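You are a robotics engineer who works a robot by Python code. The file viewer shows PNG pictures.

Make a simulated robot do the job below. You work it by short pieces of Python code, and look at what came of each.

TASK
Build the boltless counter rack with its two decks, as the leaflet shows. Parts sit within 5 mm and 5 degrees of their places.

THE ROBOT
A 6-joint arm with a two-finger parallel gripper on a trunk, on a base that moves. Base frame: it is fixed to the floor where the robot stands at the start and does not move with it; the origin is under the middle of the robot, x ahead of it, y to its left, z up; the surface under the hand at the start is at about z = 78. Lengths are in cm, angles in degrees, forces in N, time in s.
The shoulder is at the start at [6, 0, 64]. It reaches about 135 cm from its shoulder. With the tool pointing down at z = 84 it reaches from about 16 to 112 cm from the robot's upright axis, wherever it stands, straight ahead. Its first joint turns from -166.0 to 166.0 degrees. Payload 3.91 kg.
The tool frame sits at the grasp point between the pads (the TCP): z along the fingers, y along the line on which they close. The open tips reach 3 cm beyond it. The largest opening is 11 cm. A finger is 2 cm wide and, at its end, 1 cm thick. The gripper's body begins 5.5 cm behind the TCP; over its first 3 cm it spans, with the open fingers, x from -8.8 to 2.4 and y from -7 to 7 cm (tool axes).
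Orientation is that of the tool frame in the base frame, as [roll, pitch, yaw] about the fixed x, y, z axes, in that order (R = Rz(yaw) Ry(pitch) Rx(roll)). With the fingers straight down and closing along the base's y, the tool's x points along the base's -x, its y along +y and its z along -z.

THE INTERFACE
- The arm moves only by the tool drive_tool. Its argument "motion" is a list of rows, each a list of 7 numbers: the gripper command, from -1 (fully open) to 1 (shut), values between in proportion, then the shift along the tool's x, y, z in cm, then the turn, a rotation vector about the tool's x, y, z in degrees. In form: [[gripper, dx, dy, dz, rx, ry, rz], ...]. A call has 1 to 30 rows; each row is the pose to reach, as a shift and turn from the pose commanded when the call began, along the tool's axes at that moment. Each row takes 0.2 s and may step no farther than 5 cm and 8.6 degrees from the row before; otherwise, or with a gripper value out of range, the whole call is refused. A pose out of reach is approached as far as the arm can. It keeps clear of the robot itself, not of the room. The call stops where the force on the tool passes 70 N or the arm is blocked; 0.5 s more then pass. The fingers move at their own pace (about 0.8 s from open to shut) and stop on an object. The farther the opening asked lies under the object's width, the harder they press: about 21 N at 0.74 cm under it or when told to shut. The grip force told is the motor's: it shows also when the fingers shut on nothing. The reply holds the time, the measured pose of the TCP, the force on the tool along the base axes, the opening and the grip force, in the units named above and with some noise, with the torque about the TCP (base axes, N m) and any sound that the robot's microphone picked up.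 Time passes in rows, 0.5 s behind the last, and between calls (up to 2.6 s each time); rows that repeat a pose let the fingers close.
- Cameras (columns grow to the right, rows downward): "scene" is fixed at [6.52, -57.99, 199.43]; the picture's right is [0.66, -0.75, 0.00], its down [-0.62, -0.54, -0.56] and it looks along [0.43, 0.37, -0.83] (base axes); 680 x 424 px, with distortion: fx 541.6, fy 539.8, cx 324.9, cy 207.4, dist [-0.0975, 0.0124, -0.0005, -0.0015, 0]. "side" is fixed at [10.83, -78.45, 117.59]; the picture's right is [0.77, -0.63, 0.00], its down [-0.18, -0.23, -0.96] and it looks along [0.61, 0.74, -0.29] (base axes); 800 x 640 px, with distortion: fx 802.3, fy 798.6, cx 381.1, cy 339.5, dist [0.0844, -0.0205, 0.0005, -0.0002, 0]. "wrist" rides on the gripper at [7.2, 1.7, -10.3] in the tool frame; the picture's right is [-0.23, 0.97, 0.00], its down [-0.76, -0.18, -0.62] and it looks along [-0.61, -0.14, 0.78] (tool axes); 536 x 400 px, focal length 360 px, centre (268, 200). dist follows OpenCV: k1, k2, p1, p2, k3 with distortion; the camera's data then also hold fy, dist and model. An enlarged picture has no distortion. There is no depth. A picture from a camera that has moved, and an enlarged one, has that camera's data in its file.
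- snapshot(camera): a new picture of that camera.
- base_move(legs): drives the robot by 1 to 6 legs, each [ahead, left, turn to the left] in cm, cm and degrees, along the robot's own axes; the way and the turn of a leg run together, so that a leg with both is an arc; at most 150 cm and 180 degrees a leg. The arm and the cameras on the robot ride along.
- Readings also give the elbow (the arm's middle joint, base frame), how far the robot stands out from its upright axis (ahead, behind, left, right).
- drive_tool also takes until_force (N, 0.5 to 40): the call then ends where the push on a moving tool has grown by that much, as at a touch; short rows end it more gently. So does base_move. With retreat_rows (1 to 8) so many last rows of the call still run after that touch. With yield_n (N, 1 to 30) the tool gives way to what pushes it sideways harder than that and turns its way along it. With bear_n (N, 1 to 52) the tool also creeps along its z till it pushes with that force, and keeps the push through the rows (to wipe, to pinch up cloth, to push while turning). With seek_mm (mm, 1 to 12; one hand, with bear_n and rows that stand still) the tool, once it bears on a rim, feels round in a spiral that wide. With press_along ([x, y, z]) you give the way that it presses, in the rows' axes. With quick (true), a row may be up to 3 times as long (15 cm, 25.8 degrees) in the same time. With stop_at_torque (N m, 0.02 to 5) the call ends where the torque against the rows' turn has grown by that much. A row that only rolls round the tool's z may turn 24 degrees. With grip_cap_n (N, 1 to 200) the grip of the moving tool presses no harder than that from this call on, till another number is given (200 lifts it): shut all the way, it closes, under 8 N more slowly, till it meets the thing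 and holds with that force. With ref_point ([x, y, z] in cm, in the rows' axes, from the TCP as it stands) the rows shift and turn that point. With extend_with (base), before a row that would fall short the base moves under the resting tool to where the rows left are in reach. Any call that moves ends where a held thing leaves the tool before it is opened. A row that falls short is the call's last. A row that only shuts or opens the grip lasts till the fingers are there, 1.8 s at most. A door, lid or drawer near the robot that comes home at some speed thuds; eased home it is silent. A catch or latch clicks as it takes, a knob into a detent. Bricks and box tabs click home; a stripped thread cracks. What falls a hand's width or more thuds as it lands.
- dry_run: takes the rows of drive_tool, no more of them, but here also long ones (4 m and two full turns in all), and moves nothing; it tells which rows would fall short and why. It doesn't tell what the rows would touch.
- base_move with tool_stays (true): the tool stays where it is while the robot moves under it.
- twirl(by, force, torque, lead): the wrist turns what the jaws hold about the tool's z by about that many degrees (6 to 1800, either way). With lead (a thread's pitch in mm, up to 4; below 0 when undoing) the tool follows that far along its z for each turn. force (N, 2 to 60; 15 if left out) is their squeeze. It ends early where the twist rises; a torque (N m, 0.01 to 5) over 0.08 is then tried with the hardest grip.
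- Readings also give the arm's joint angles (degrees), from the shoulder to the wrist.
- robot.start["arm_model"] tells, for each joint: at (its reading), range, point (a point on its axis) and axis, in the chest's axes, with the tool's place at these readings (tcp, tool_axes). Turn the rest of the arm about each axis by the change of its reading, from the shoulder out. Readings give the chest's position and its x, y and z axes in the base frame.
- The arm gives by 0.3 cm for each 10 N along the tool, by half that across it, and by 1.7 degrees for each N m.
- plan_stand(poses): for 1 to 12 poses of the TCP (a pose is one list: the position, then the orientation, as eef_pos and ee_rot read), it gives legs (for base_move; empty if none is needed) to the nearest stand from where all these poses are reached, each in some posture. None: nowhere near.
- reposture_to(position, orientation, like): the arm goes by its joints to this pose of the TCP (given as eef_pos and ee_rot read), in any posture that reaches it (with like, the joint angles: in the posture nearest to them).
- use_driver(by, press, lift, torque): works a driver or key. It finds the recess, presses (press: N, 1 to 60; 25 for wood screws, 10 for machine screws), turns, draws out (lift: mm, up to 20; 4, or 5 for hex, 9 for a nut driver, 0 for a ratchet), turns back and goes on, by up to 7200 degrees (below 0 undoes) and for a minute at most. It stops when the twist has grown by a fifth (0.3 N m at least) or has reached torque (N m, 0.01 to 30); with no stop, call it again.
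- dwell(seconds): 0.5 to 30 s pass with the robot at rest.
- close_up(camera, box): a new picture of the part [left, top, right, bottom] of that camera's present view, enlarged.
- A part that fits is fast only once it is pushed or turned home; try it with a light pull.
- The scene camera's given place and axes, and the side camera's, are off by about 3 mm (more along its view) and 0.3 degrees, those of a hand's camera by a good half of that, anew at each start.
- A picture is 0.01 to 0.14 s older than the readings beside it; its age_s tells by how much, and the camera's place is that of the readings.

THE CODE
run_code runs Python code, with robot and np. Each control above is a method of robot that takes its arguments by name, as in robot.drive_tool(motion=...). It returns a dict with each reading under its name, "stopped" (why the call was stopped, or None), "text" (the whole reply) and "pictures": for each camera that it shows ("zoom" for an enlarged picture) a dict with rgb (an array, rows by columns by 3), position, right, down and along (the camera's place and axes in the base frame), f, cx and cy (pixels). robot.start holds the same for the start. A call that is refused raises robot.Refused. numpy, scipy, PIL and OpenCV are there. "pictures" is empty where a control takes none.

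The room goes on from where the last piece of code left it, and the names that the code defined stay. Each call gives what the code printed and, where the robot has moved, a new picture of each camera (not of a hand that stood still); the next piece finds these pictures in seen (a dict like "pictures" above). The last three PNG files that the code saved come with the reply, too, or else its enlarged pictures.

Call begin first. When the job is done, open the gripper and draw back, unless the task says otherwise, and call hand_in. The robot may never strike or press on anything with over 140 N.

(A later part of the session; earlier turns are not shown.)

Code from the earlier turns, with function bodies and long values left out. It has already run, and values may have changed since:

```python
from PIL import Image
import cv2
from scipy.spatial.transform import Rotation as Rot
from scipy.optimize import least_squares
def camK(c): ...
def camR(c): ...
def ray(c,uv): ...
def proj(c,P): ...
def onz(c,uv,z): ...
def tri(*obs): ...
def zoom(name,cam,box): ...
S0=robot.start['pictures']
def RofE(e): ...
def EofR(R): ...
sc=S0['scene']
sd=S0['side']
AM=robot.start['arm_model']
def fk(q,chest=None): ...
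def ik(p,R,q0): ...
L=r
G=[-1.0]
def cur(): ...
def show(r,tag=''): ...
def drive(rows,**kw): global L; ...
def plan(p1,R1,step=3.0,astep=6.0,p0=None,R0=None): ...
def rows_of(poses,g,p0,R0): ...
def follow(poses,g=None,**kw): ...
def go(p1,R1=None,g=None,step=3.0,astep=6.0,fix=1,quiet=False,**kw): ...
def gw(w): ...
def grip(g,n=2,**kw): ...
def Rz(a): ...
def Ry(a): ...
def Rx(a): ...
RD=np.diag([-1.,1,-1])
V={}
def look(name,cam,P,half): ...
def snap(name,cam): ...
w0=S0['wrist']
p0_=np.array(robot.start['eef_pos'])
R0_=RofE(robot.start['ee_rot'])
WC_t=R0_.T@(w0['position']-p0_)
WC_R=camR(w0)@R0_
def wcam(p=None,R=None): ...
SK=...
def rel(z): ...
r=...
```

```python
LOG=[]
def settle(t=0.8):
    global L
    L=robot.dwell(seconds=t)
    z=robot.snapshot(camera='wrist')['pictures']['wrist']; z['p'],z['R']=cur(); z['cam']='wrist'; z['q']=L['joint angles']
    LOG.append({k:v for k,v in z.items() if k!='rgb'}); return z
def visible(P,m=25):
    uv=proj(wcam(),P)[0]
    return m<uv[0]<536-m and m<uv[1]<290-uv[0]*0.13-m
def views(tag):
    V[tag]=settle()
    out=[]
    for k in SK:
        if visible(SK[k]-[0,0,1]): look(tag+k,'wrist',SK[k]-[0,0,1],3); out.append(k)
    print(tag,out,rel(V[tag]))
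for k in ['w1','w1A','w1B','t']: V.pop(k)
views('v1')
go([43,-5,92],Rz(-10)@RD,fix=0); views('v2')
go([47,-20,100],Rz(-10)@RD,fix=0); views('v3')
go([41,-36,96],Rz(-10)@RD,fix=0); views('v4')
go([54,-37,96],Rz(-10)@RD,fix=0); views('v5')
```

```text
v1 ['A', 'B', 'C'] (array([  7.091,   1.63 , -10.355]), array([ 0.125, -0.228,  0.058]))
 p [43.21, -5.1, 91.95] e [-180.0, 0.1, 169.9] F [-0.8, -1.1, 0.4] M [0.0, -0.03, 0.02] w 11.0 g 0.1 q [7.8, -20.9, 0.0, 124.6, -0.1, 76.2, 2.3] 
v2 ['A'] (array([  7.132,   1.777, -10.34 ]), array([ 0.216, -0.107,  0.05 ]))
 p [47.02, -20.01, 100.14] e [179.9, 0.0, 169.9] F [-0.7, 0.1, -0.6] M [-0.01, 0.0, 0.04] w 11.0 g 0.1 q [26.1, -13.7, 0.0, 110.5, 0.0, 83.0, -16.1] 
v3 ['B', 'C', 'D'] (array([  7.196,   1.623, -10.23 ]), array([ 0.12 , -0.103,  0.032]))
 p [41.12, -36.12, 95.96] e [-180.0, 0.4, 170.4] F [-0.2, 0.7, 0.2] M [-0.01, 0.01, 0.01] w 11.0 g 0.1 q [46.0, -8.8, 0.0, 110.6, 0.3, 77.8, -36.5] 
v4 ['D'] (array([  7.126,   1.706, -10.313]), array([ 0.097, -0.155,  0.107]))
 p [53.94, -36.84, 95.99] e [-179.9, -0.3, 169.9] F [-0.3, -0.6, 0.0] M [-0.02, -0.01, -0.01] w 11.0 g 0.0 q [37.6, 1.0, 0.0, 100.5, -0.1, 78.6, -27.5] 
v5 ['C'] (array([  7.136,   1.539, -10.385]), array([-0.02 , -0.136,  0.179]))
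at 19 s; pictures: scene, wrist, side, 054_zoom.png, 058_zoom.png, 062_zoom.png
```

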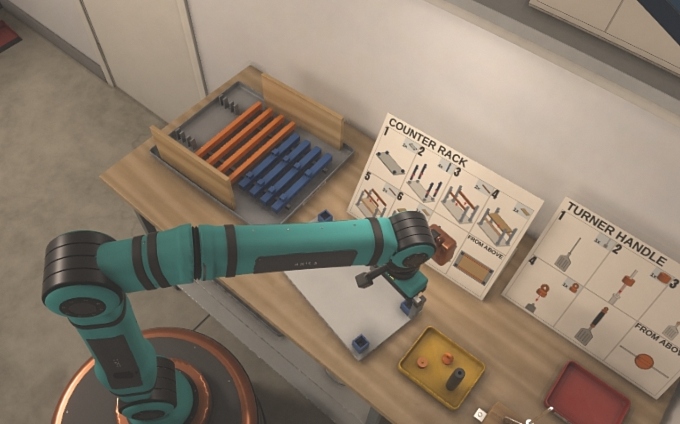

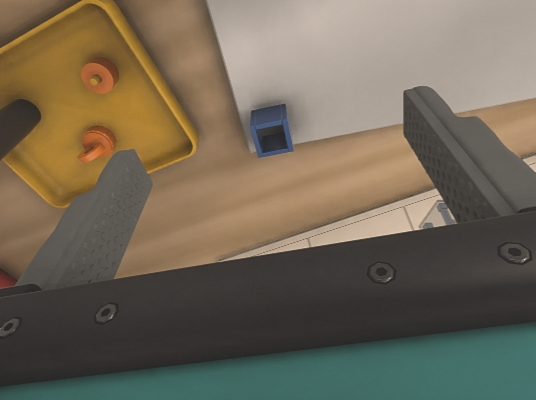

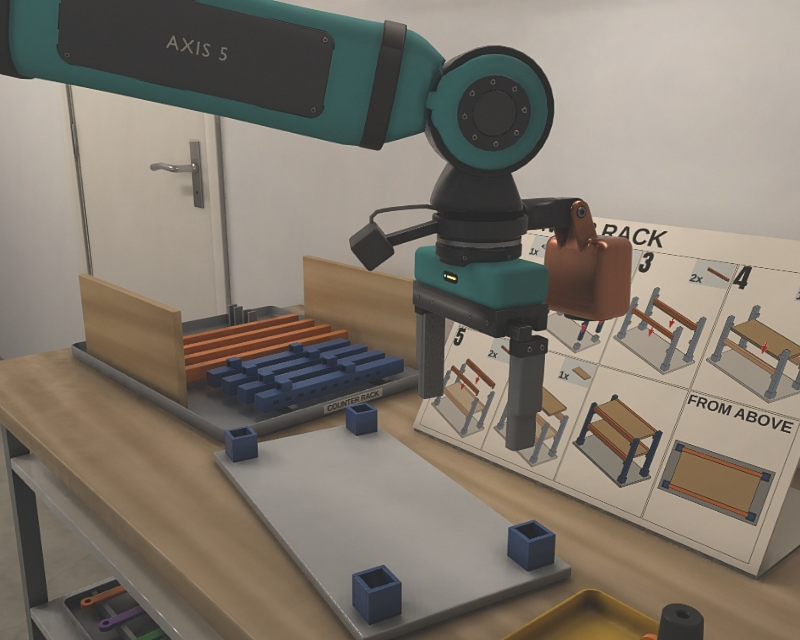

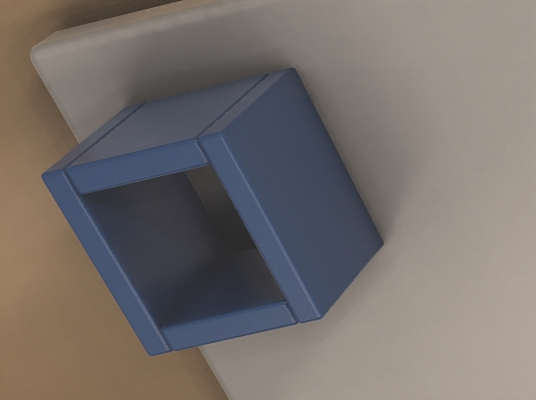

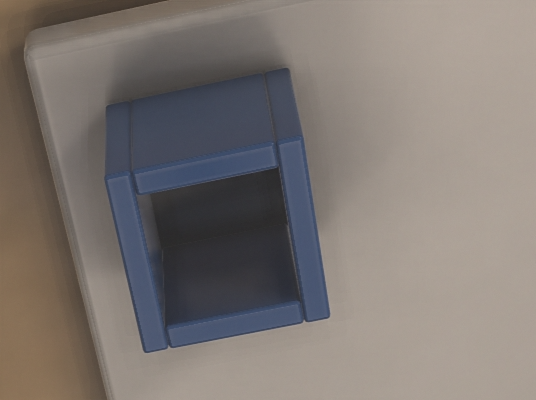

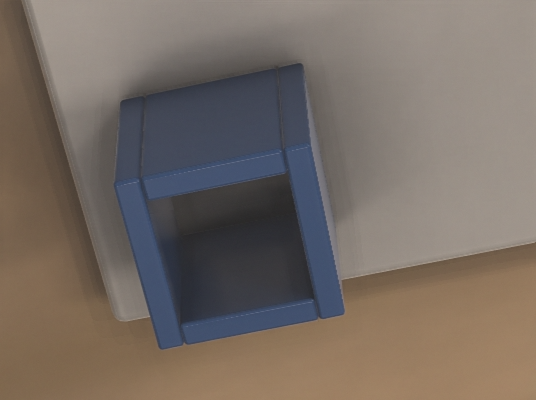

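```python
go([53,-28,100],Rz(-100)@RD,fix=0); views('v6')
go([54,-2,100],Rz(-100)@RD,fix=0); views('v7')
go([58,-14,100],Rz(-10)@RD,fix=0)
go([58,-14,100],Rz(80)@RD,fix=0); views('v8')
go([53,-40,100],Rz(80)@RD,fix=0); views('v9')
go([62,-20,104],Rz(140)@RD,fix=0); views('v10')
```

```text
p [52.96, -28.07, 100.01] e [180.0, 0.1, 79.8] F [-0.1, -0.1, 0.6] M [0.0, 0.05, 0.01] w 11.0 g 0.2 q [31.0, -4.9, 0.0, 102.5, 0.0, 82.1, 69.1] 
v6 ['C', 'D'] (array([  7.165,   1.791, -10.44 ]), array([-0.073, -0.076, -0.01 ]))
 p [54.01, -1.93, 99.97] e [180.0, 0.2, 79.8] F [-0.3, 0.8, -0.9] M [0.0, -0.02, 0.0] w 11.0 g 0.2 q [2.3, -11.4, 0.0, 108.6, -0.2, 82.5, 97.8] 
v7 ['A', 'B'] (array([  7.324,   1.699, -10.373]), array([-0.059, -0.078,  0.1  ]))
 p [57.92, -14.15, 100.04] e [-180.0, -0.1, 170.3] F [-0.7, 0.3, -0.5] M [0.02, 0.02, 0.02] w 11.0 g 0.0 q [15.2, -5.7, 0.0, 103.4, 0.0, 82.2, -5.5] 
 p [58.08, -13.92, 99.87] e [-179.9, 0.0, -100.0] F [-0.4, -0.5, -0.7] M [-0.01, -0.01, 0.01] w 11.0 g 0.1 q [15.0, -5.7, 0.0, 103.4, 0.0, 82.0, -95.0] 
v8 ['A', 'B'] (array([  7.271,   1.673, -10.36 ]), array([ 0.081, -0.063,  0.164]))
 p [52.9, -40.08, 100.0] e [-180.0, 0.1, -99.9] F [-0.1, 0.6, 0.2] M [0.01, 0.03, -0.01] w 11.0 g 0.1 q [40.6, 1.8, 0.0, 95.5, 0.1, 82.5, -120.6] 
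v9 ['C', 'D'] (array([  7.267,   1.564, -10.26 ]), array([ 0.033, -0.172,  0.232]))
 p [62.07, -20.03, 104.17] e [-179.7, 0.0, -40.1] F [-0.6, -0.7, 1.2] M [-0.02, 0.02, 0.04] w 11.0 g 0.0 q [19.7, -0.4, 0.0, 93.6, 0.3, 86.5, -159.6] 
v10 ['A', 'B'] (array([  7.343,   1.615, -10.342]), array([ 0.146, -0.039,  0.071]))
at 41 s; pictures: scene, wrist, side, 084_zoom.png, 088_zoom.png, 089_zoom.png
```

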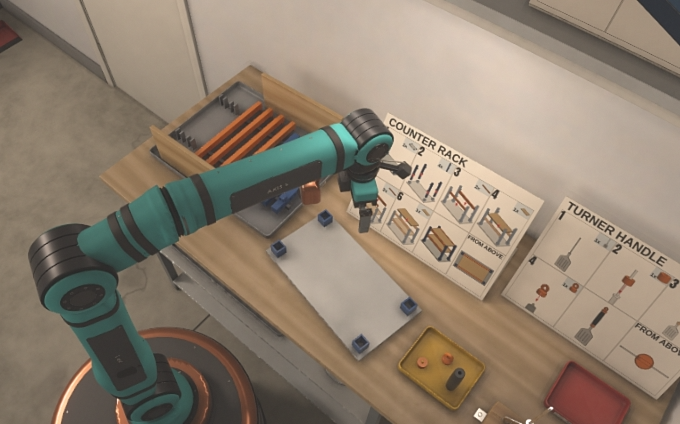

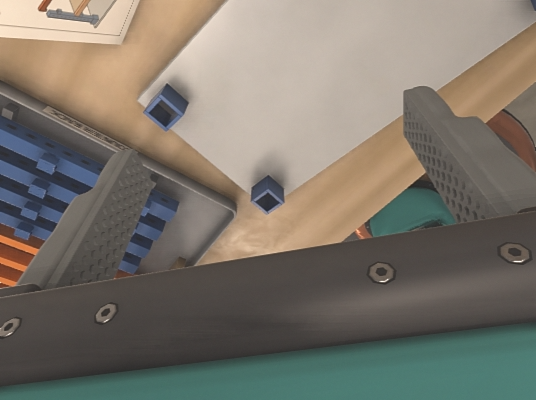

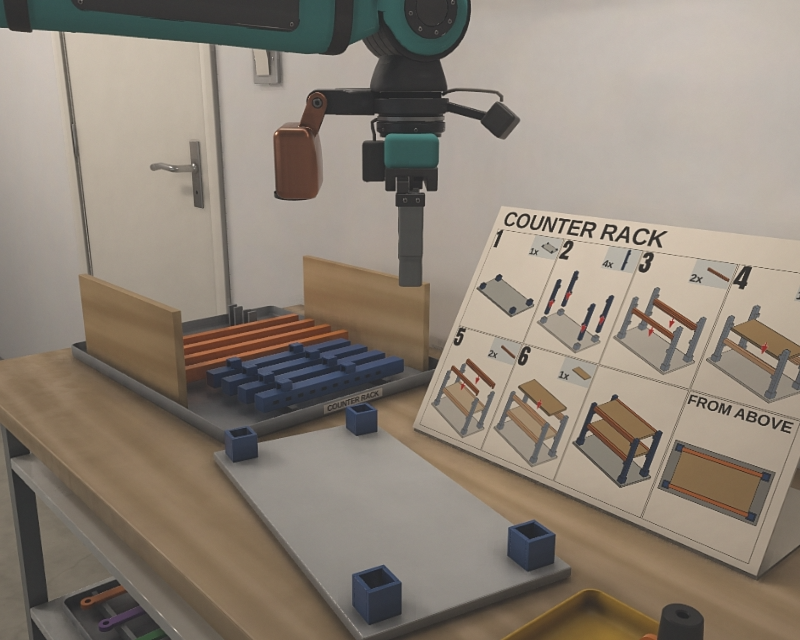

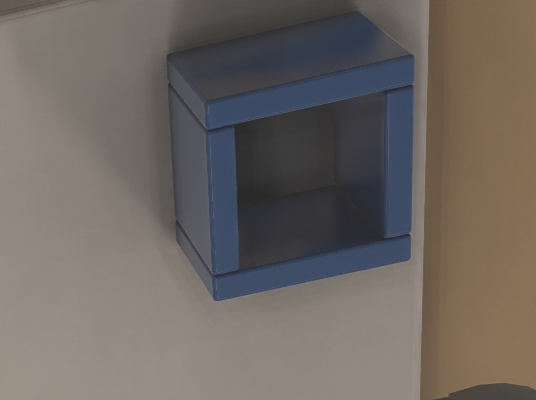

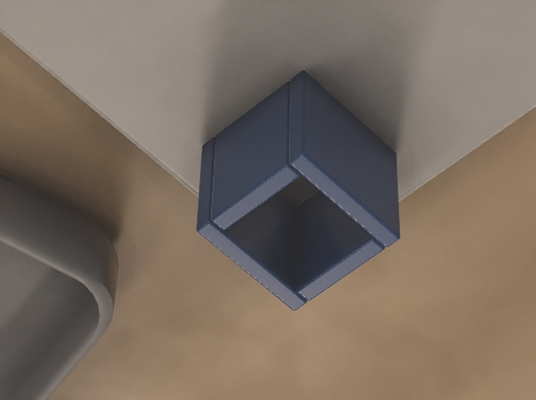

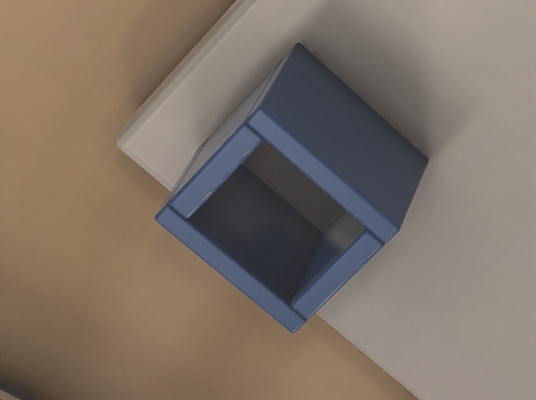

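```python
for k in SK:
    look('sc'+k,'scene',SK[k]-[0,0,1.3],3.2); look('sd'+k,'side',SK[k]-[0,0,1.3],3.0)
from scipy.spatial import ConvexHull
from scipy import ndimage as ndi
def blueness(rgb):
    f=rgb.astype(float); return (f[...,2]-f[...,0])/(f.sum(2)/3+20)
def contour_blue(z,seed):
    b=cv2.GaussianBlur(blueness(z['rgb']),(0,0),0.8)
    m=(b>0.03).astype(np.uint8)
    m=cv2.morphologyEx(m,cv2.MORPH_CLOSE,np.ones((5,5),np.uint8))
    m=ndi.binary_fill_holes(m); m=ndi.binary_opening(m,np.ones((5,5)))
    lab,n=ndi.label(m); l=lab[int(seed[1]),int(seed[0])]
    if l==0: return None
    cs,_=cv2.findContours((lab==l).astype(np.uint8),cv2.RETR_EXTERNAL,cv2.CHAIN_APPROX_NONE)
    c=cs[0][:,0,:].astype(float)[::4]
    H,W=m.shape
    return c[(c[:,0]>2)&(c[:,0]<W-3)&(c[:,1]>2)&(c[:,1]<H-3)]
CAL=dict(wrist=np.zeros(6),scene=np.zeros(6),side=np.zeros(6))
def cc(z,cal=None):
    d=(cal or CAL)[z['cam']]
    M=camR(z); U,_,Vt=np.linalg.svd(M); M=U@Vt
    o=dict(z); o['position']=np.array(z['position'])+M.T@d[:3]
    M2=Rot.from_rotvec(np.radians(d[3:])).as_matrix()@M
    o['right'],o['down'],o['along']=M2; return o
def fproj(c,P):
    if 'dist' in c: return proj(c,P)
    Q=(np.atleast_2d(P)-c['position'])@camR(c).T
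    return np.c_[c['f']*Q[:,0]/Q[:,2]+c['cx'],c['f']*Q[:,1]/Q[:,2]+c['cy']]
def boxpts(lo,hi): return np.array([[x,y,z] for x in (lo[0],hi[0]) for y in (lo[1],hi[1]) for z in (lo[2],hi[2])],float)
def hull_d(uv,pts):
    h=ConvexHull(uv); return (pts@h.equations[:,:2].T+h.equations[:,2]).max(1)
SG=dict(A=(-1,1),B=(1,1),C=(1,-1),D=(-1,-1))
obs=[]
for n,z in V.items():
    if n[-1] in 'ABCD':
        c=contour_blue(z,fproj(z,SK[n[-1]]-[0,0,1.2])[0])
        if c is not None: obs.append((n,z,c))
def unpack(x): return dict(wrist=x[8:14],scene=x[14:20],side=x[20:26])
def sockbox(x,k):
    c=np.array([SG[k][0]*x[4]/2,SG[k][1]*x[5]/2,0])
    return (boxpts([-x[6]/2,-x[6]/2,-x[7]],[x[6]/2,x[6]/2,0])+c)@Rz(x[3]).T+x[:3]
def res(x,per=False):
    out=[];cal=unpack(x)
    for n,z,c in obs:
        k=cc(z,cal);B=sockbox(x,n[-1]);d=(B.mean(0)-k['position'])@k['along']
        out.append((hull_d(fproj(k,B),c+0.5)+0.5)*d/k['f'])
    if per: return out
    return np.concatenate(out+[x[8:]*0.1])
x0=np.r_[55.5,-21.25,81.5,-10.6,15,32,3,3,np.zeros(18)]
s=least_squares(res,x0,loss='soft_l1',f_scale=0.03)
xs=s.x;print(xs[:8],unpack(xs))
for (n,z,c),e in zip(obs,res(xs,True)): print(n,len(c),round(np.median(np.abs(e)),3),round(np.percentile(np.abs(e),90),3),end=' | ')
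def sheet(ims,cols,fn,w=400):
    ims=[cv2.resize(i,(w,int(w*0.75)),interpolation=cv2.INTER_AREA) for i in ims]
    while len(ims)%cols: ims.append(np.zeros_like(ims[0]))
    Image.fromarray(np.vstack([np.hstack(ims[i:i+cols]) for i in range(0,len(ims),cols)])).save(fn)
ims=[]
for n,z,c in obs:
    im=z['rgb'].copy();uv=fproj(cc(z,unpack(xs)),sockbox(xs,n[-1]))
    cv2.polylines(im,[np.int32(uv[ConvexHull(uv).vertices])],True,(255,255,0),1)
    for p in c: cv2.circle(im,tuple(np.int32(p)),1,(255,0,0),-1)
    cv2.putText(im,n,(5,30),0,1,(255,255,255),2);ims.append(im)
sheet(ims,6,'fit.png',260)
```

```text
[ 55.333 -21.821  80.396 -10.816  15.036  32.068   2.812   2.784] {'wrist': array([-0.031, -1.217,  1.058,  0.484, -0.112, -0.143]), 'scene': array([-0.106,  0.533,  0.632,  0.148, -0.304, -0.009]), 'side': array([ 0.056,  1.458,  0.479, -0.15 ,  0.108,  0.041])}
v1A 212 0.012 0.04 | v1B 197 0.036 0.048 | v1C 142 0.066 0.834 | v2A 218 0.012 0.056 | v3C 170 0.024 0.335 | v3D 214 0.021 0.053 | v4D 215 0.036 0.061 | v5C 216 0.08 0.12 | v6C 217 0.053 0.067 | v6D 203 0.025 0.051 | v7A 214 0.086 0.126 | v7B 224 0.055 0.097 | v8A 217 0.036 0.214 | v8B 207 0.034 0.064 | v9C 305 0.03 0.678 | v9D 228 0.026 0.046 | v10A 142 0.034 0.055 | v10B 158 0.051 0.13 | scA 64 0.018 0.049 | sdA 170 0.013 0.026 | scB 63 0.015 0.046 | sdB 157 0.007 0.024 | scC 64 0.035 0.431 | sdC 226 0.005 0.011 | scD 69 0.033 0.133 | sdD 247 0.009 0.018 |
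at 41 s; pictures: fit.png
```

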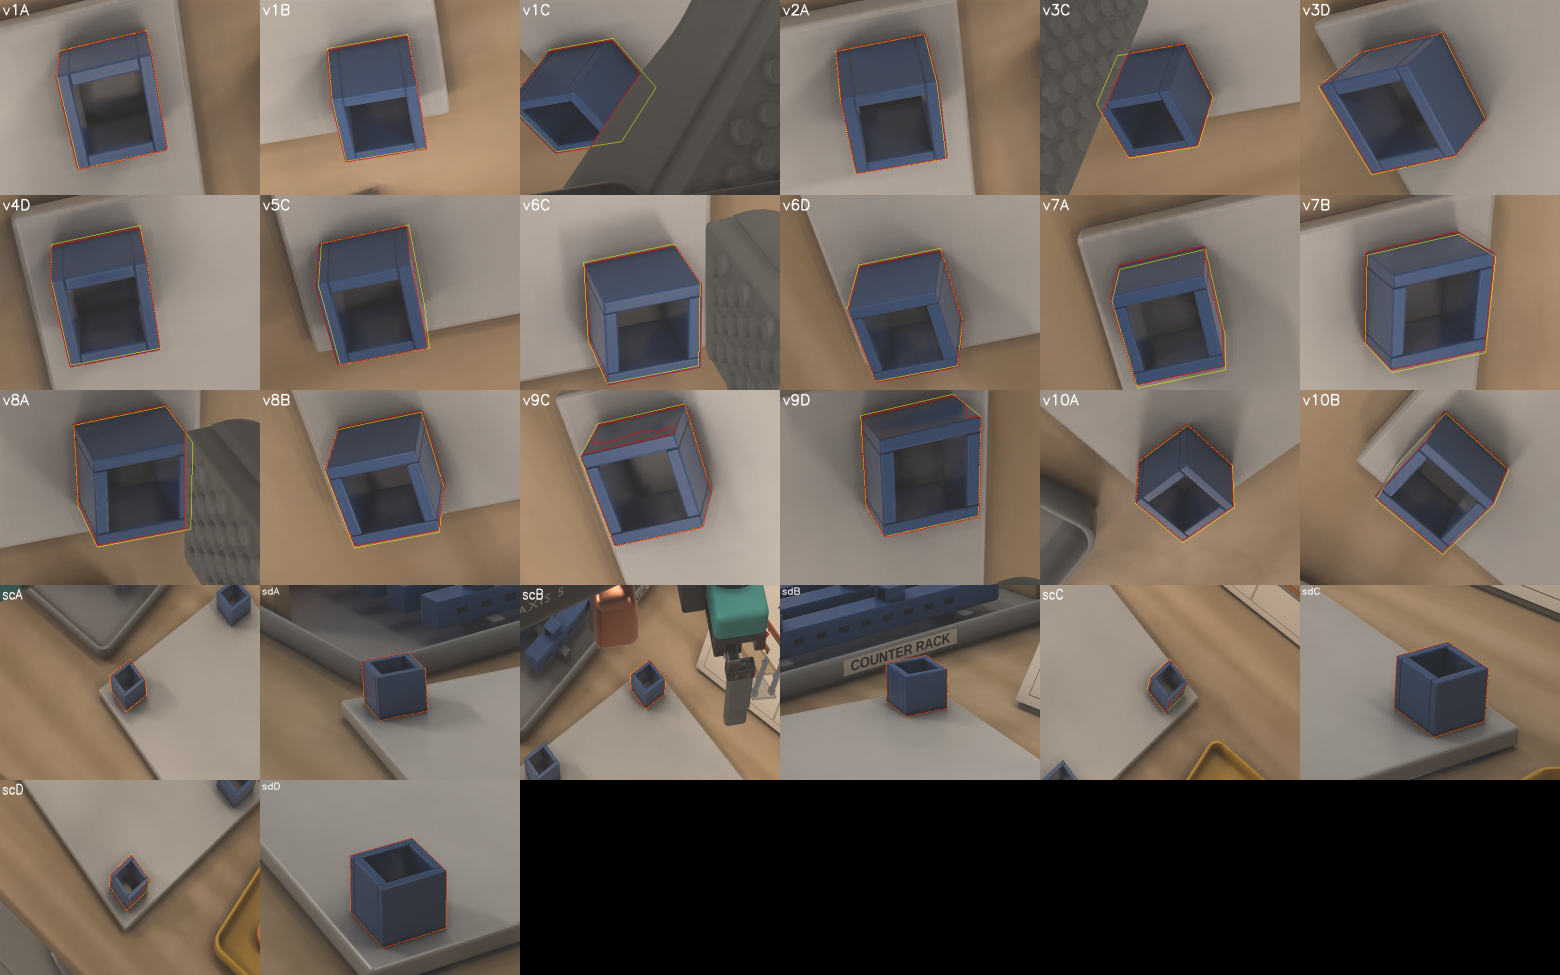

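```python
go([55,-20,104],Rz(30)@RD,fix=0)
go([55,-8,96],Rz(-10)@Ry(25)@RD,fix=0); views('v11')
go([50,-20,96],Rz(-10)@Rx(40)@RD,fix=0); views('v12')
go([48,-22,96],Rz(-10)@Rx(-40)@RD,fix=0); views('v13')
go([42,-36,92],Rz(-10)@Ry(-25)@RD,fix=0); views('v14')
go([46,-8,94],Rz(-10)@Ry(-25)@RD,fix=0); views('v15')
```

```text
p [55.01, -19.88, 103.92] e [-180.0, -0.1, -150.1] F [0.6, 0.5, -0.2] M [0.0, 0.0, -0.01] w 11.0 g 0.1 q [22.1, -6.6, 0.0, 100.2, -0.1, 86.3, -52.1] 
 p [54.93, -8.08, 96.0] e [-179.6, -25.0, 170.0] F [-0.7, -0.6, 0.2] M [0.0, -0.01, -0.04] w 11.0 g 0.1 q [9.3, -0.9, 0.0, 104.7, -0.2, 101.1, 0.6] 
v11 ['A'] (array([  7.189,   1.83 , -10.369]), array([ 0.102, -0.179,  0.072]))
 p [50.05, -19.99, 96.06] e [139.9, 0.3, 169.5] F [0.3, -0.6, 0.0] M [-0.04, -0.01, 0.0] w 11.0 g 0.1 q [38.5, -5.3, 0.0, 112.3, 34.8, 93.5, -32.5] 
v12 ['B'] (array([  7.161,   1.736, -10.262]), array([ 0.124, -0.012,  0.166]))
 p [48.02, -21.93, 95.97] e [-140.0, -0.1, 170.3] F [-0.2, -0.1, -0.3] M [-0.05, -0.01, -0.01] w 11.0 g 0.2 q [11.5, -13.0, 0.0, 119.3, -41.2, 76.4, 9.3] 
v13 ['C', 'D'] (array([  7.127,   1.614, -10.284]), array([ 0.126, -0.143,  0.039]))
 p [41.84, -36.03, 91.95] e [-179.5, 25.1, 170.3] F [-0.3, -0.5, -0.4] M [0.0, 0.01, 0.02] w 11.0 g 0.0 q [51.6, -13.9, 0.0, 121.3, 20.0, 54.7, -50.8] 
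v14 ['C', 'D'] (array([  7.066,   1.755, -10.292]), array([ 0.049, -0.205,  0.131]))
 p [46.29, -8.19, 94.25] e [179.9, 24.8, 169.9] F [0.3, -0.1, 0.1] M [-0.01, -0.05, 0.01] w 11.0 g 0.1 q [12.1, -26.5, 0.0, 127.8, 1.2, 53.8, -2.5] 
v15 ['B', 'C'] (array([  7.245,   1.585, -10.241]), array([ 0.01 , -0.236,  0.1  ]))
at 63 s; pictures: scene, wrist, side, 117_zoom.png, 121_zoom.png, 122_zoom.png
```

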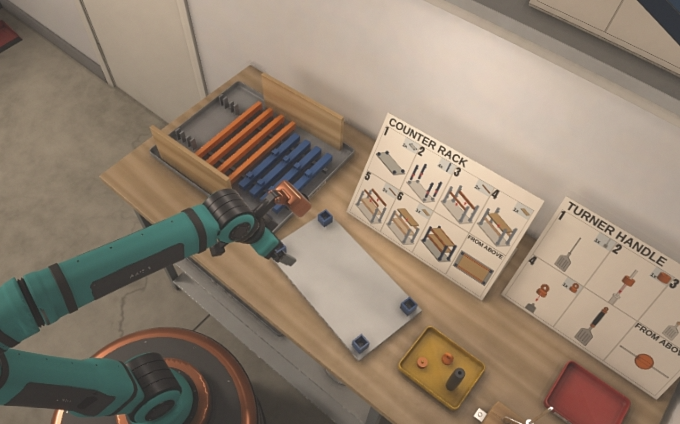

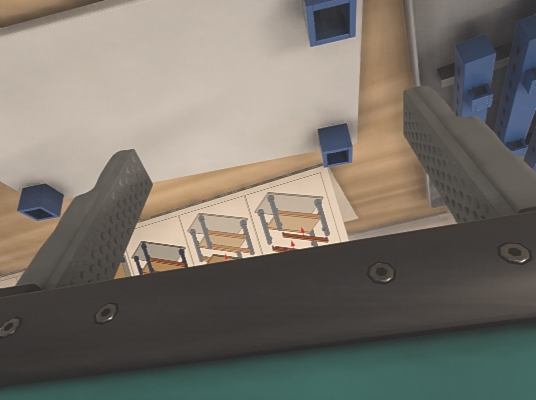

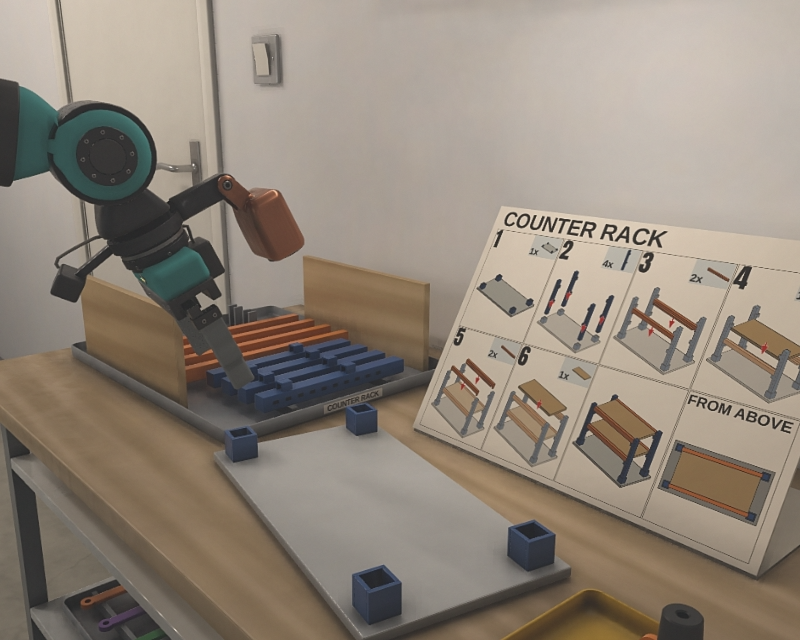

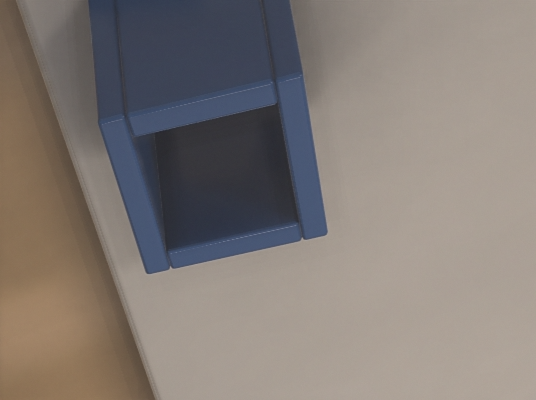

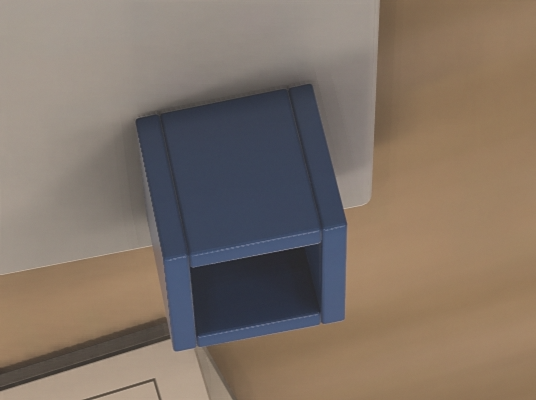

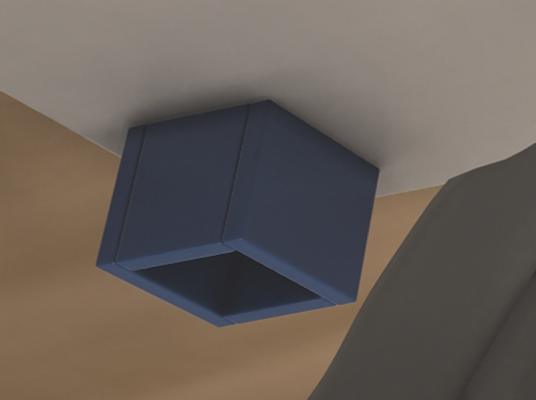

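```python
obs=[]
for n,z in V.items():
    if n[-1] in 'ABCD':
        sd_=fproj(z,SK[n[-1]]-[0,0,1.2])[0]
        try: c=contour_blue(z,sd_)
        except Exception as e: c=None
        if c is not None and len(c)>30: obs.append((n,z,c[::2] if len(c)>100 else c))
def res(x,per=False):
    out=[];cal=unpack(x)
    for n,z,c in obs:
        k=cc(z,cal);B=sockbox(x,n[-1]);d=(B.mean(0)-k['position'])@k['along']
        out.append((hull_d(fproj(k,B),c+0.5)+0.5)*d/k['f'])
    if per: return out
    pri=np.r_[x[8:14]/0.17,x[14:26]/0.3]*0.06*5
    return np.concatenate([np.sign(o)*0.06*np.sqrt(np.log1p((o/0.06)**2)) for o in out]+[pri])
s=least_squares(res,x0)
xs=s.x;print(xs[:8],unpack(xs))
for (n,z,c),e in zip(obs,res(xs,True)): print(n,len(c),round(np.median(np.abs(e)),3),end=' | ')
print()
T=np.array([rel(z)[0] for z in LOG]);A=np.array([rel(z)[1] for z in LOG]);print(T.mean(0),T.std(0),A.mean(0),A.std(0))
```

```text
[ 55.34  -21.83   82.062 -10.816  15.02   32.037   2.814   2.773] {'wrist': array([-0.   ,  0.03 , -0.19 ,  0.097, -0.061, -0.062]), 'scene': array([ 0.097,  0.016, -0.221, -0.007, -0.226, -0.001]), 'side': array([ 0.037, -0.128,  0.053, -0.15 ,  0.089,  0.048])}
v1A 106 0.024 | v1B 99 0.012 | v1C 71 0.029 | v2A 109 0.022 | v3C 85 0.062 | v3D 107 0.016 | v4D 108 0.041 | v5C 108 0.092 | v6C 109 0.029 | v6D 102 0.025 | v7A 107 0.118 | v7B 112 0.09 | v8A 109 0.036 | v8B 104 0.035 | v9C 153 0.019 | v9D 114 0.023 | v10A 71 0.084 | v10B 79 0.055 | scA 64 0.022 | sdA 85 0.014 | scB 63 0.023 | sdB 79 0.008 | scC 64 0.021 | sdC 113 0.005 | scD 69 0.021 | sdD 124 0.009 | v11A 100 0.049 | v12B 90 0.032 | v13C 86 0.029 | v13D 110 0.035 | v14C 104 0.025 | v14D 85 0.044 | v15B 101 0.043 | v15C 97 0.021 | 
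[  7.189   1.676 -10.323] [0.081 0.086 0.058] [ 0.072 -0.129  0.099] [0.078 0.066 0.063]
at 63 s; pictures: none, as the robot has not moved
```

```python
CAL=unpack(xs); PL=xs[:8].copy()
WC_t=np.array([7.2,1.7,-10.3])
WC_R=np.mean([camR(z)@z['R'] for z in LOG],0);U,_,Vt=np.linalg.svd(WC_R);WC_R=U@Vt
for k in SK: SK[k]=PL[:3]+Rz(PL[3])@np.array([SG[k][0]*7.5,SG[k][1]*16,0])
print(SK)
go([52,0,103],RD,fix=0)
go([60,8,99],RD,fix=0); V['t1']=settle()
look('t1a','wrist',[62,5.3,82],3.5);look('t1b','wrist',[72,10,81],14)
```

```text
{'A': array([50.976, -4.707, 82.062]), 'B': array([65.709, -7.522, 82.062]), 'C': array([ 59.704, -38.953,  82.062]), 'D': array([ 44.971, -36.139,  82.062])}
 p [51.6, 0.12, 102.96] e [-179.8, 0.3, -179.7] F [-0.4, 0.5, -0.7] M [-0.03, 0.02, 0.01] w 11.0 g 0.1 q [-0.1, -13.7, 0.0, 107.5, -0.1, 85.7, -0.2] 
 p [60.14, 7.97, 98.91] e [179.8, -0.3, 179.6] F [0.3, 0.5, 0.1] M [-0.02, -0.05, 0.04] w 11.0 g 0.1 q [-8.3, -4.6, 0.0, 103.4, 0.2, 81.4, 8.7]
at 67 s; pictures: scene, wrist, side, 128_zoom.png, 129_zoom.png
```

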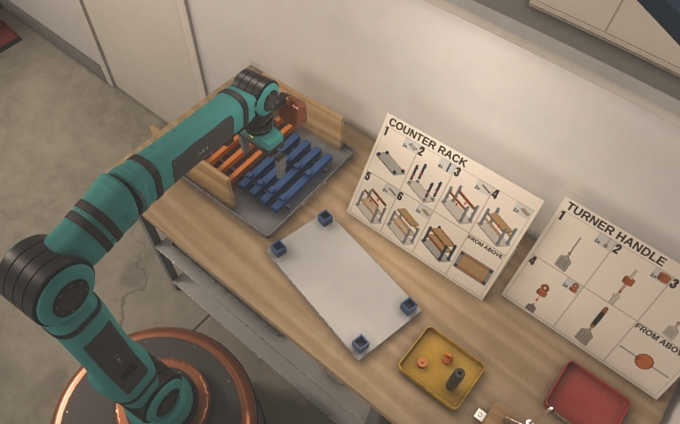

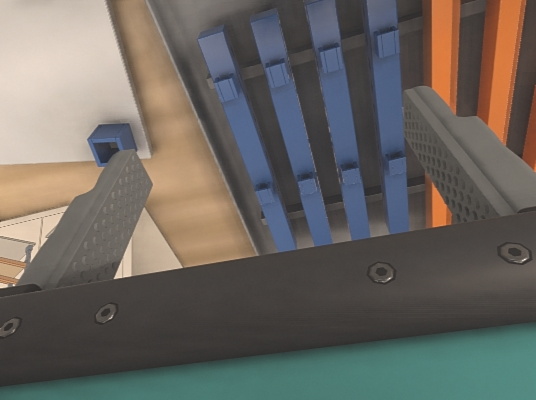

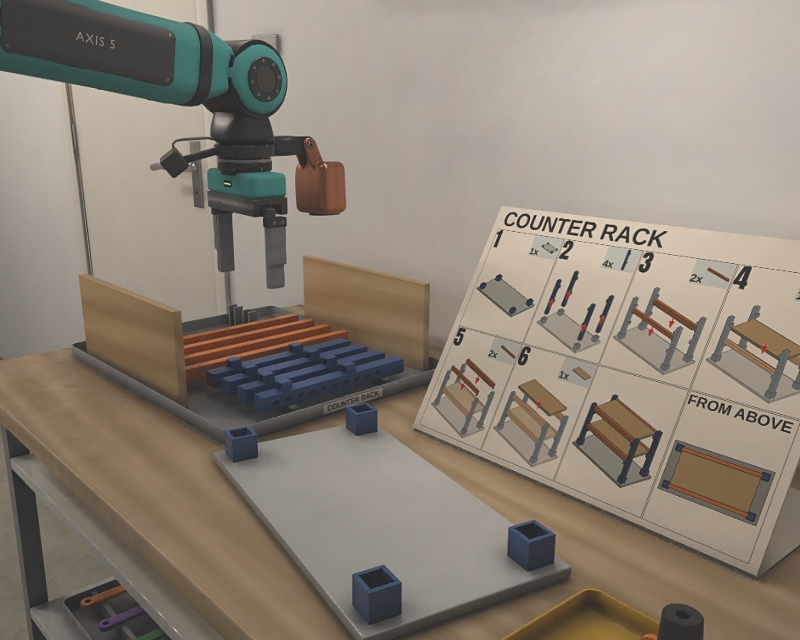

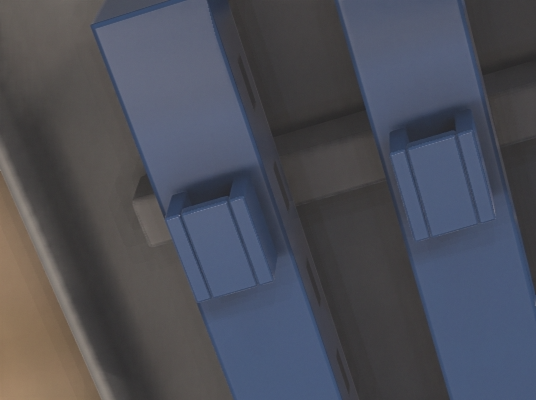

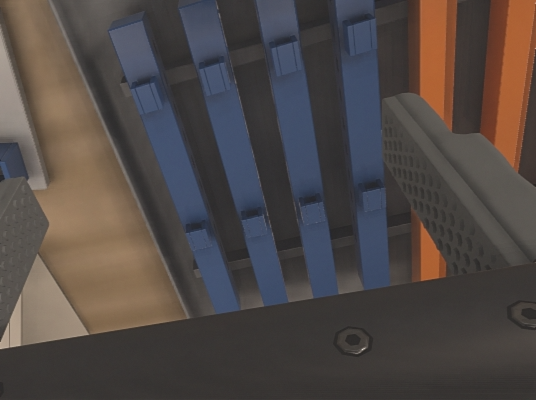

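```python
def box_edges(lo,hi):
    P=boxpts(lo,hi);E=[]
    for i in range(8):
        for b in (1,2,4):
            if not i&b: E.append((P[i],P[i|b]))
    return E
def occluded(o,pts,boxes,eps=0.03):
    # boxes: (lo,hi,R,t)
    occ=np.zeros(len(pts),bool)
    for lo,hi,R,t in boxes:
        oo=R.T@(o-t);pp=(pts-t)@R;d=pp-oo;d[np.abs(d)<1e-9]=1e-9
        t1=(np.array(lo)+eps-oo)/d;t2=(np.array(hi)-eps-oo)/d
        tn=np.minimum(t1,t2).max(1);tf=np.maximum(t1,t2).min(1)
        occ|=(tn<tf)&(tn<1)&(tf>0)
    return occ
def samples(boxes,ds=0.15,ns=None):
    P=[];D=[];N=[];k=0
    for lo,hi,R,t in boxes:
        for a,b in box_edges(lo,hi):
            l=np.linalg.norm(b-a);n=int(max(3,min(60,l/ds))) if ns is None else ns[k];k+=1;N.append(n)
            s=np.linspace(0.08 if l<4 else 0.01,0.92 if l<4 else 0.99,n)[:,None]
            P.append((a+(b-a)*s)@R.T+t);D.append(np.tile(R@(b-a)/l,(n,1)))
    return np.vstack(P),np.vstack(D),N
def overlay(z,boxes,others=(),col=(255,255,0),im=None,scale=1,raw=False):
    c=z if raw else cc(z)
    if im is None:
        im=z['rgb'].copy()
        if scale!=1: im=cv2.resize(im,None,fx=scale,fy=scale,interpolation=cv2.INTER_CUBIC)
    P,D,_=samples(boxes,0.08)
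    ok=~occluded(c['position'],P,list(boxes)+list(others))&((P-c['position'])@c['along']>1)
    if ok.any():
        for u in fproj(c,P[ok])*scale:
            if abs(u).max()<5000: cv2.circle(im,(int(u[0]),int(u[1])),1,col,-1)
    return im
def hand_boxes(p,R,w):
    h=w/2
    B=[([-1.05,h,-0.3],[1.05,h+1.05,3.05]),([-1.05,-h-1.05,-0.3],[1.05,-h,3.05]),([-1.1,h,-5.5],[1.1,h+1.7,-0.2]),([-1.1,-h-1.7,-5.5],[1.1,-h,-0.2]),
       ([-2.4,-5.8,-11],[2.4,5.8,-5.5]),([-4.6,-2.5,-10.5],[-2,2.5,-6]),([-13.2,-3.3,-11],[-8,3.3,-4.1]),([-10,-1.5,-14.3],[0,1.5,-11]),([-3.8,-3.8,-20],[3.8,3.8,-11])]
    return [(a,b,R,p) for a,b in B]
def edgefit(model,x0,vs,others=lambda z:(),rad=(0.35,0.2,0.1,0.07),prior=None,free=None,thr=2.0,verbose=True):
    x=np.array(x0,float);x00=x.copy();free=list(range(len(x))) if free is None else list(free)
    cams=[cc(z) for z in vs]
    ims=[cv2.GaussianBlur(z['rgb'].astype(np.float32),(0,0),1.0) for z in vs]
    for rd in rad:
        B=model(x);P,D,ns=samples(B);M=[]
        for z,c,im in zip(vs,cams,ims):
            dep=(P-c['position'])@c['along']
            ok=~occluded(c['position'],P,list(B)+list(others(z)))&(dep>1)
            uv=fproj(c,P);H,W=im.shape[:2]
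            ok&=(uv[:,0]>6)&(uv[:,0]<W-6)&(uv[:,1]>6)&(uv[:,1]<H-6)
            idx=np.where(ok)[0]
            if not len(idx): M.append(None);continue
            uv=uv[idx];t=fproj(c,P[idx]+0.05*D[idx])-uv;t/=np.linalg.norm(t,axis=1)[:,None]+1e-9;nn=np.c_[-t[:,1],t[:,0]]
            sc=c['f']/np.median(dep[idx]);Rp=max(2.5,rd*sc);ss=np.arange(-Rp-1,Rp+1.01,0.5)
            prof=0
            for dt in (-2,-1,0,1,2):
                X=uv[:,None,:]+ss[None,:,None]*nn[:,None,:]+dt*t[:,None,:]-0.5
                prof=prof+cv2.remap(im,X[...,0].astype(np.float32),X[...,1].astype(np.float32),cv2.INTER_LINEAR,borderMode=cv2.BORDER_REPLICATE)/5
            g=np.linalg.norm(prof[:,4:]-prof[:,:-4],axis=2)/2;s2=ss[2:-2]
            j=(g*np.exp(-0.5*(s2/Rp)**2)).argmax(1);gm=g[np.arange(len(j)),j]
            k=(gm>thr)&(j>0)&(j<len(s2)-1)
            M.append((idx[k],(uv+s2[j][:,None]*nn)[k],nn[k],sc,np.minimum(1,gm[k]/6)))
        def f(y,per=False):
            xx=x.copy();xx[free]=y;P=samples(model(xx),ns=ns)[0];o=[]
            for c,m in zip(cams,M):
                if m is None or not len(m[0]): o.append(np.zeros(0));continue
                e=((fproj(c,P[m[0]])-m[1])*m[2]).sum(1)/m[3]
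                o.append(e if per else m[4]*np.sign(e)*np.sqrt(np.log1p((e/(rd/3))**2)))
            if per: return o
            if prior is not None: o.append(((xx-x00)/np.array(prior,float))[free]*2)
            return np.concatenate(o)
        x[free]=least_squares(f,x[free],x_scale=0.1).x
    if verbose: print('fit',x,[(len(e),round(float(np.median(np.abs(e))),3)) if len(e) else None for e in f(x[free],True)])
    return x
def pad(im,H,W):
    s=min(H/im.shape[0],W/im.shape[1]);i=cv2.resize(im,None,fx=s,fy=s,interpolation=cv2.INTER_AREA if s<1 else cv2.INTER_CUBIC)
    o=np.zeros((H,W,3),np.uint8);o[:min(H,i.shape[0]),:min(W,i.shape[1])]=i[:H,:W];return o
def sheet(ims,cols,fn,w=530):
    ims=[pad(i,int(w*.75),w) for i in ims]
    while len(ims)%cols: ims.append(np.zeros_like(ims[0]))
    Image.fromarray(np.vstack([np.hstack(ims[i:i+cols]) for i in range(0,len(ims),cols)])).save(fn)
a=look('p1s','side',[61,4.8,81.5],3.5);b=look('p1c','scene',[62,5,81.5],5);c=look('p1s2','side',[78,5,81.5],6)
```

```text
at 67 s; pictures: 131_zoom.png, 132_zoom.png, 133_zoom.png
```

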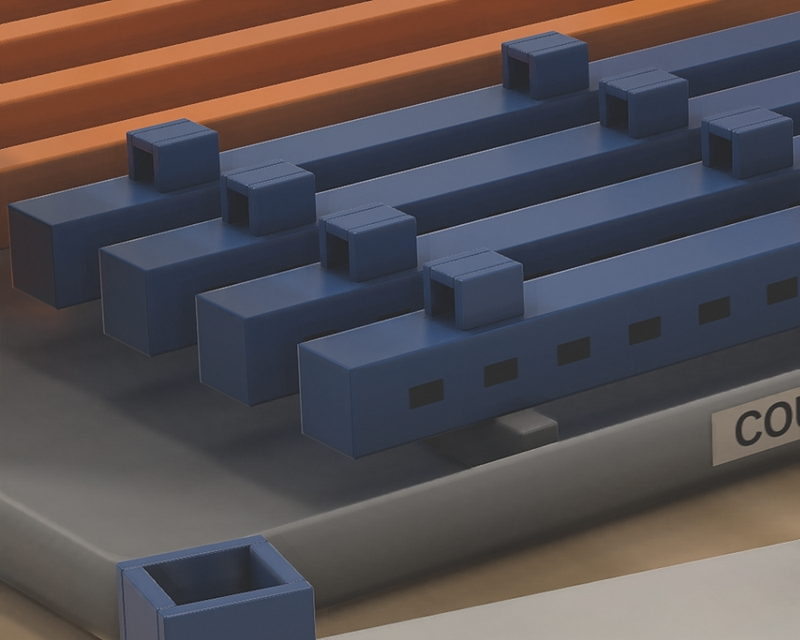

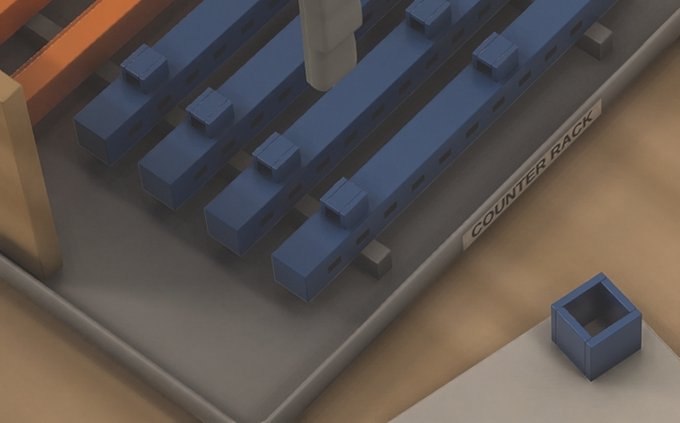

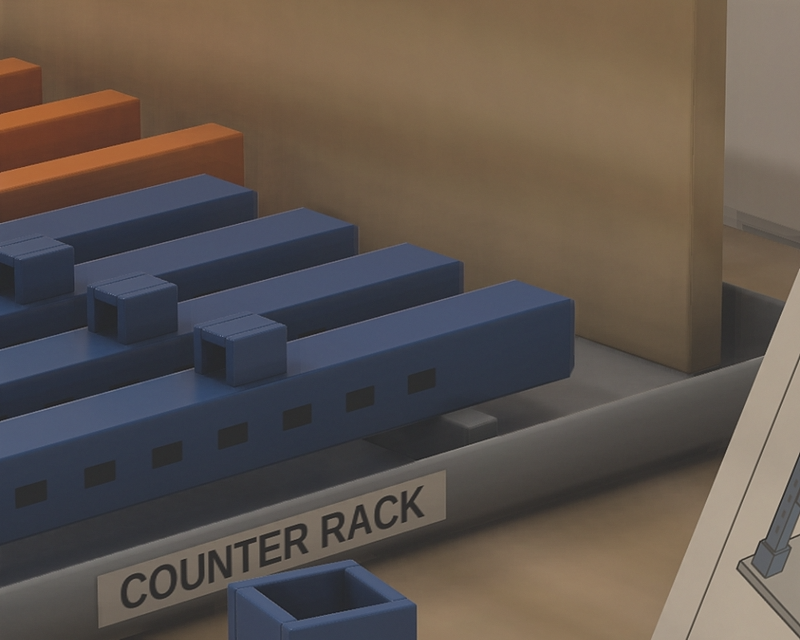

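```python
A_=cc(V['p1s']);B_=cc(V['p1c']);C_=cc(V['p1s2'])
for p,q in [((351,371),(305,276)),((300,343),(273,255)),((355,458),(308,303)),((456,281),(341,214)),((523,263),(366,196)),((423,264),(320,199))]:
    print(tri((A_,p),(B_,q)))
print(onz(C_,(574,299),81.6),onz(C_,(515,280),81.6))
# post frame: origin at foot centre, z up the post, x toward the pockets
def postboxes(R,t,d):
    Lp,w,h1,h2,ph,pw,pd=d
    return [([-w/2,-w/2,0],[w/2,w/2,Lp],R,t),([w/2,-pw/2,h1-ph],[w/2+pd,pw/2,h1],R,t),([w/2,-pw/2,h2-ph],[w/2+pd,pw/2,h2],R,t)]
RLY=Ry(-90)  # lying: post z -> -x, post x -> +z
def m_lie(x): return postboxes(Rz(x[3])@RLY,x[:3],x[4:11])
look('p1c2','scene',[71,10,81.5],11)
look('p1s3','side',[70,8,81.5],10)
x=np.r_[82.7,5.5,80.6,2.0,24,2,10.3,21,1.8,1.4,1.2]
vs=[V[n] for n in ['p1s','p1c','p1s2','t1a','t1b','p1c2']]
hb=hand_boxes(*cur(),11)
x=edgefit(m_lie,x,vs,others=lambda z:hb,rad=(0.4,0.3,0.2,0.12,0.08))
sheet([overlay(z,m_lie(x),hb) for z in vs],3,'fit.png')
```

```text
(array([58.804,  3.394, 81.776]), [0.01, 0.01])
(array([58.63 ,  5.148, 81.921]), [0.01, 0.01])
(array([58.703,  3.266, 79.901]), [0.01, 0.01])
(array([61.699,  3.857, 82.961]), [0.01, 0.01])
(array([63.127,  3.594, 83.098]), [0.06, 0.06])
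(array([61.657,  5.086, 83.009]), [0.01, 0.01])
[83.003  4.755 81.6  ] [82.857  6.8   81.6  ]
fit [82.469  5.18  80.885  2.246 23.846  2.006 10.335 20.863  1.597  1.433
  1.134] [(209, 0.01), (326, 0.015), (220, 0.01), (89, 0.023), (233, 0.058), (333, 0.007)]
at 67 s; pictures: fit.png
```

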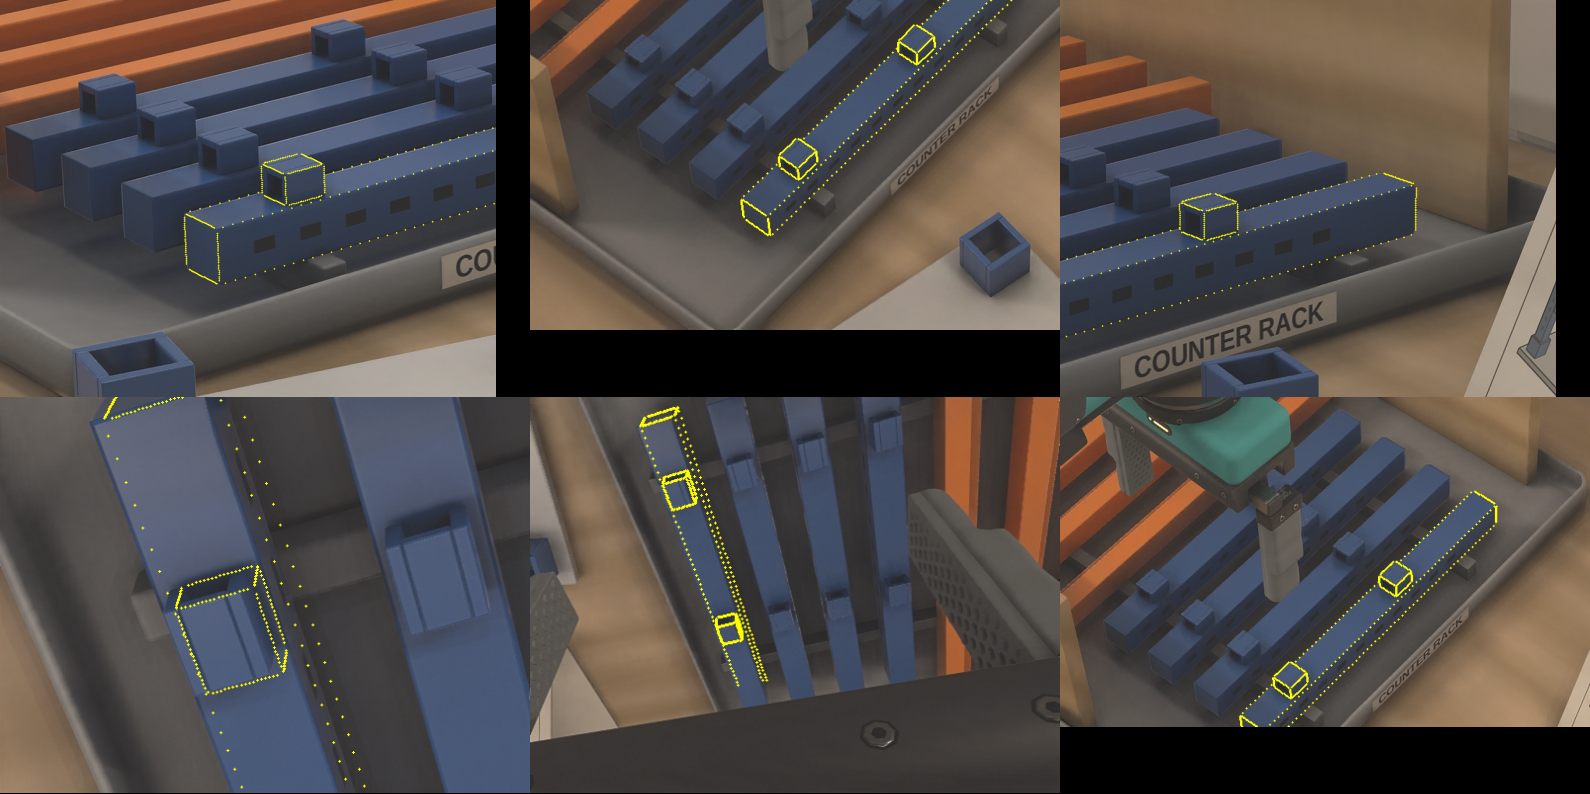

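```python
PD=np.array([23.85,2.0,10.335,20.865,1.6,1.43,1.13])
look('p4s','side',[72,14,81.5],7)
POST=[]
for i in range(4):
    xi=np.r_[x[0]-0.157*i,x[1]+4.0*i,80.885,2.24,PD]
    oth=[b for j in range(4) if j!=i for b in m_lie(np.r_[x[0]-0.157*j,x[1]+4.0*j,80.885,2.24,PD])]
    xi=edgefit(m_lie,xi,[V[n] for n in ['p1s','p1c','p1s2','p1c2','p4s']],others=lambda z:hb+oth,rad=(0.3,0.2,0.12,0.08),free=[0,1,3])
    POST.append(xi)
TH=40
def grasp_rel(th,s=15.5,off=1.5):
    # tool pose in the post frame: pad point (off beyond TCP) on the axis, s above the foot
    Rt=RLY.T@Ry(-th)@RD
    return np.array([0,0,s])-off*Rt[:,2],Rt
gp,gR=grasp_rel(TH)
YAW=PL[3]; ZP=PL[2]-2.78
PR={k:Rz(YAW-90*SG[k][1]) for k in SK}
for k in SK:
    foot=np.r_[SK[k][:2],ZP]
    for q0 in ([20,0,0,100,-40*SG[k][1],90,80*SG[k][1]],):
        q,e=ik(foot+PR[k]@gp,PR[k]@gR,q0);print(k,q,round(e,3),fk(q)[2][3],fk(q)[2][5])
Rl=Rz(POST[0][3])@RLY
q,e=ik(POST[0][:3]+Rl@gp,Rl@gR,L['joint angles']);print(q,e,POST[0][:3]+Rl@gp,fk(q)[2][3],fk(q)[2][5])
a=look('nd_s','side',[53.5,15,85],8);b=look('nd_c','scene',[53.5,18,86],10)
```

```text
fit [82.475  5.185 80.885  2.266 23.85   2.    10.335 20.865  1.6    1.43
  1.13 ] [(208, 0.007), (325, 0.021), (221, 0.011), (330, 0.001), (293, 0.008)]
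fit [82.311  9.176 80.885  2.257 23.85   2.    10.335 20.865  1.6    1.43
  1.13 ] [(253, 0.008), (267, 0.021), (144, 0.009), (376, 0.003), (280, 0.009)]
fit [82.15  13.184 80.885  2.293 23.85   2.    10.335 20.865  1.6    1.43
  1.13 ] [(267, 0.011), (183, 0.022), (110, 0.007), (315, 0.001), (246, 0.008)]
fit [82.001 17.2   80.885  2.341 23.85   2.    10.335 20.865  1.6    1.43
  1.13 ] [(291, 0.002), (185, 0.001), (51, 0.002), (273, 0.001), (196, 0.006)]
A [ 26.911 -10.389   0.    120.31   47.404  88.89   64.617] 0.0 [  0.528   2.743 123.229] [ 47.811 -21.258 108.926]
B [ 23.03    3.602   0.    106.028  48.608  86.369  67.279] 0.0 [ 13.679  -3.3   122.96 ] [ 62.544 -24.073 108.926]
C [ 21.464   3.293   0.    106.39  -53.477  69.524 -81.029] 0.0 [ 13.47   -2.973 123.004] [ 62.872 -22.4   108.923]
D [ 24.885 -10.824   0.    120.698 -53.932  66.816 -82.916] 0.0 [  0.027   2.736 123.181] [ 48.139 -19.585 108.923]
[ -4.946  -5.87    0.    128.706  -5.804  17.278   7.594] 1.5978735804029646e-14 [66.024  4.534 82.034] [  4.549  -0.167 123.529] [52.856  4.011 97.737]
at 67 s; pictures: 136_zoom.png, 137_zoom.png, 138_zoom.png
```

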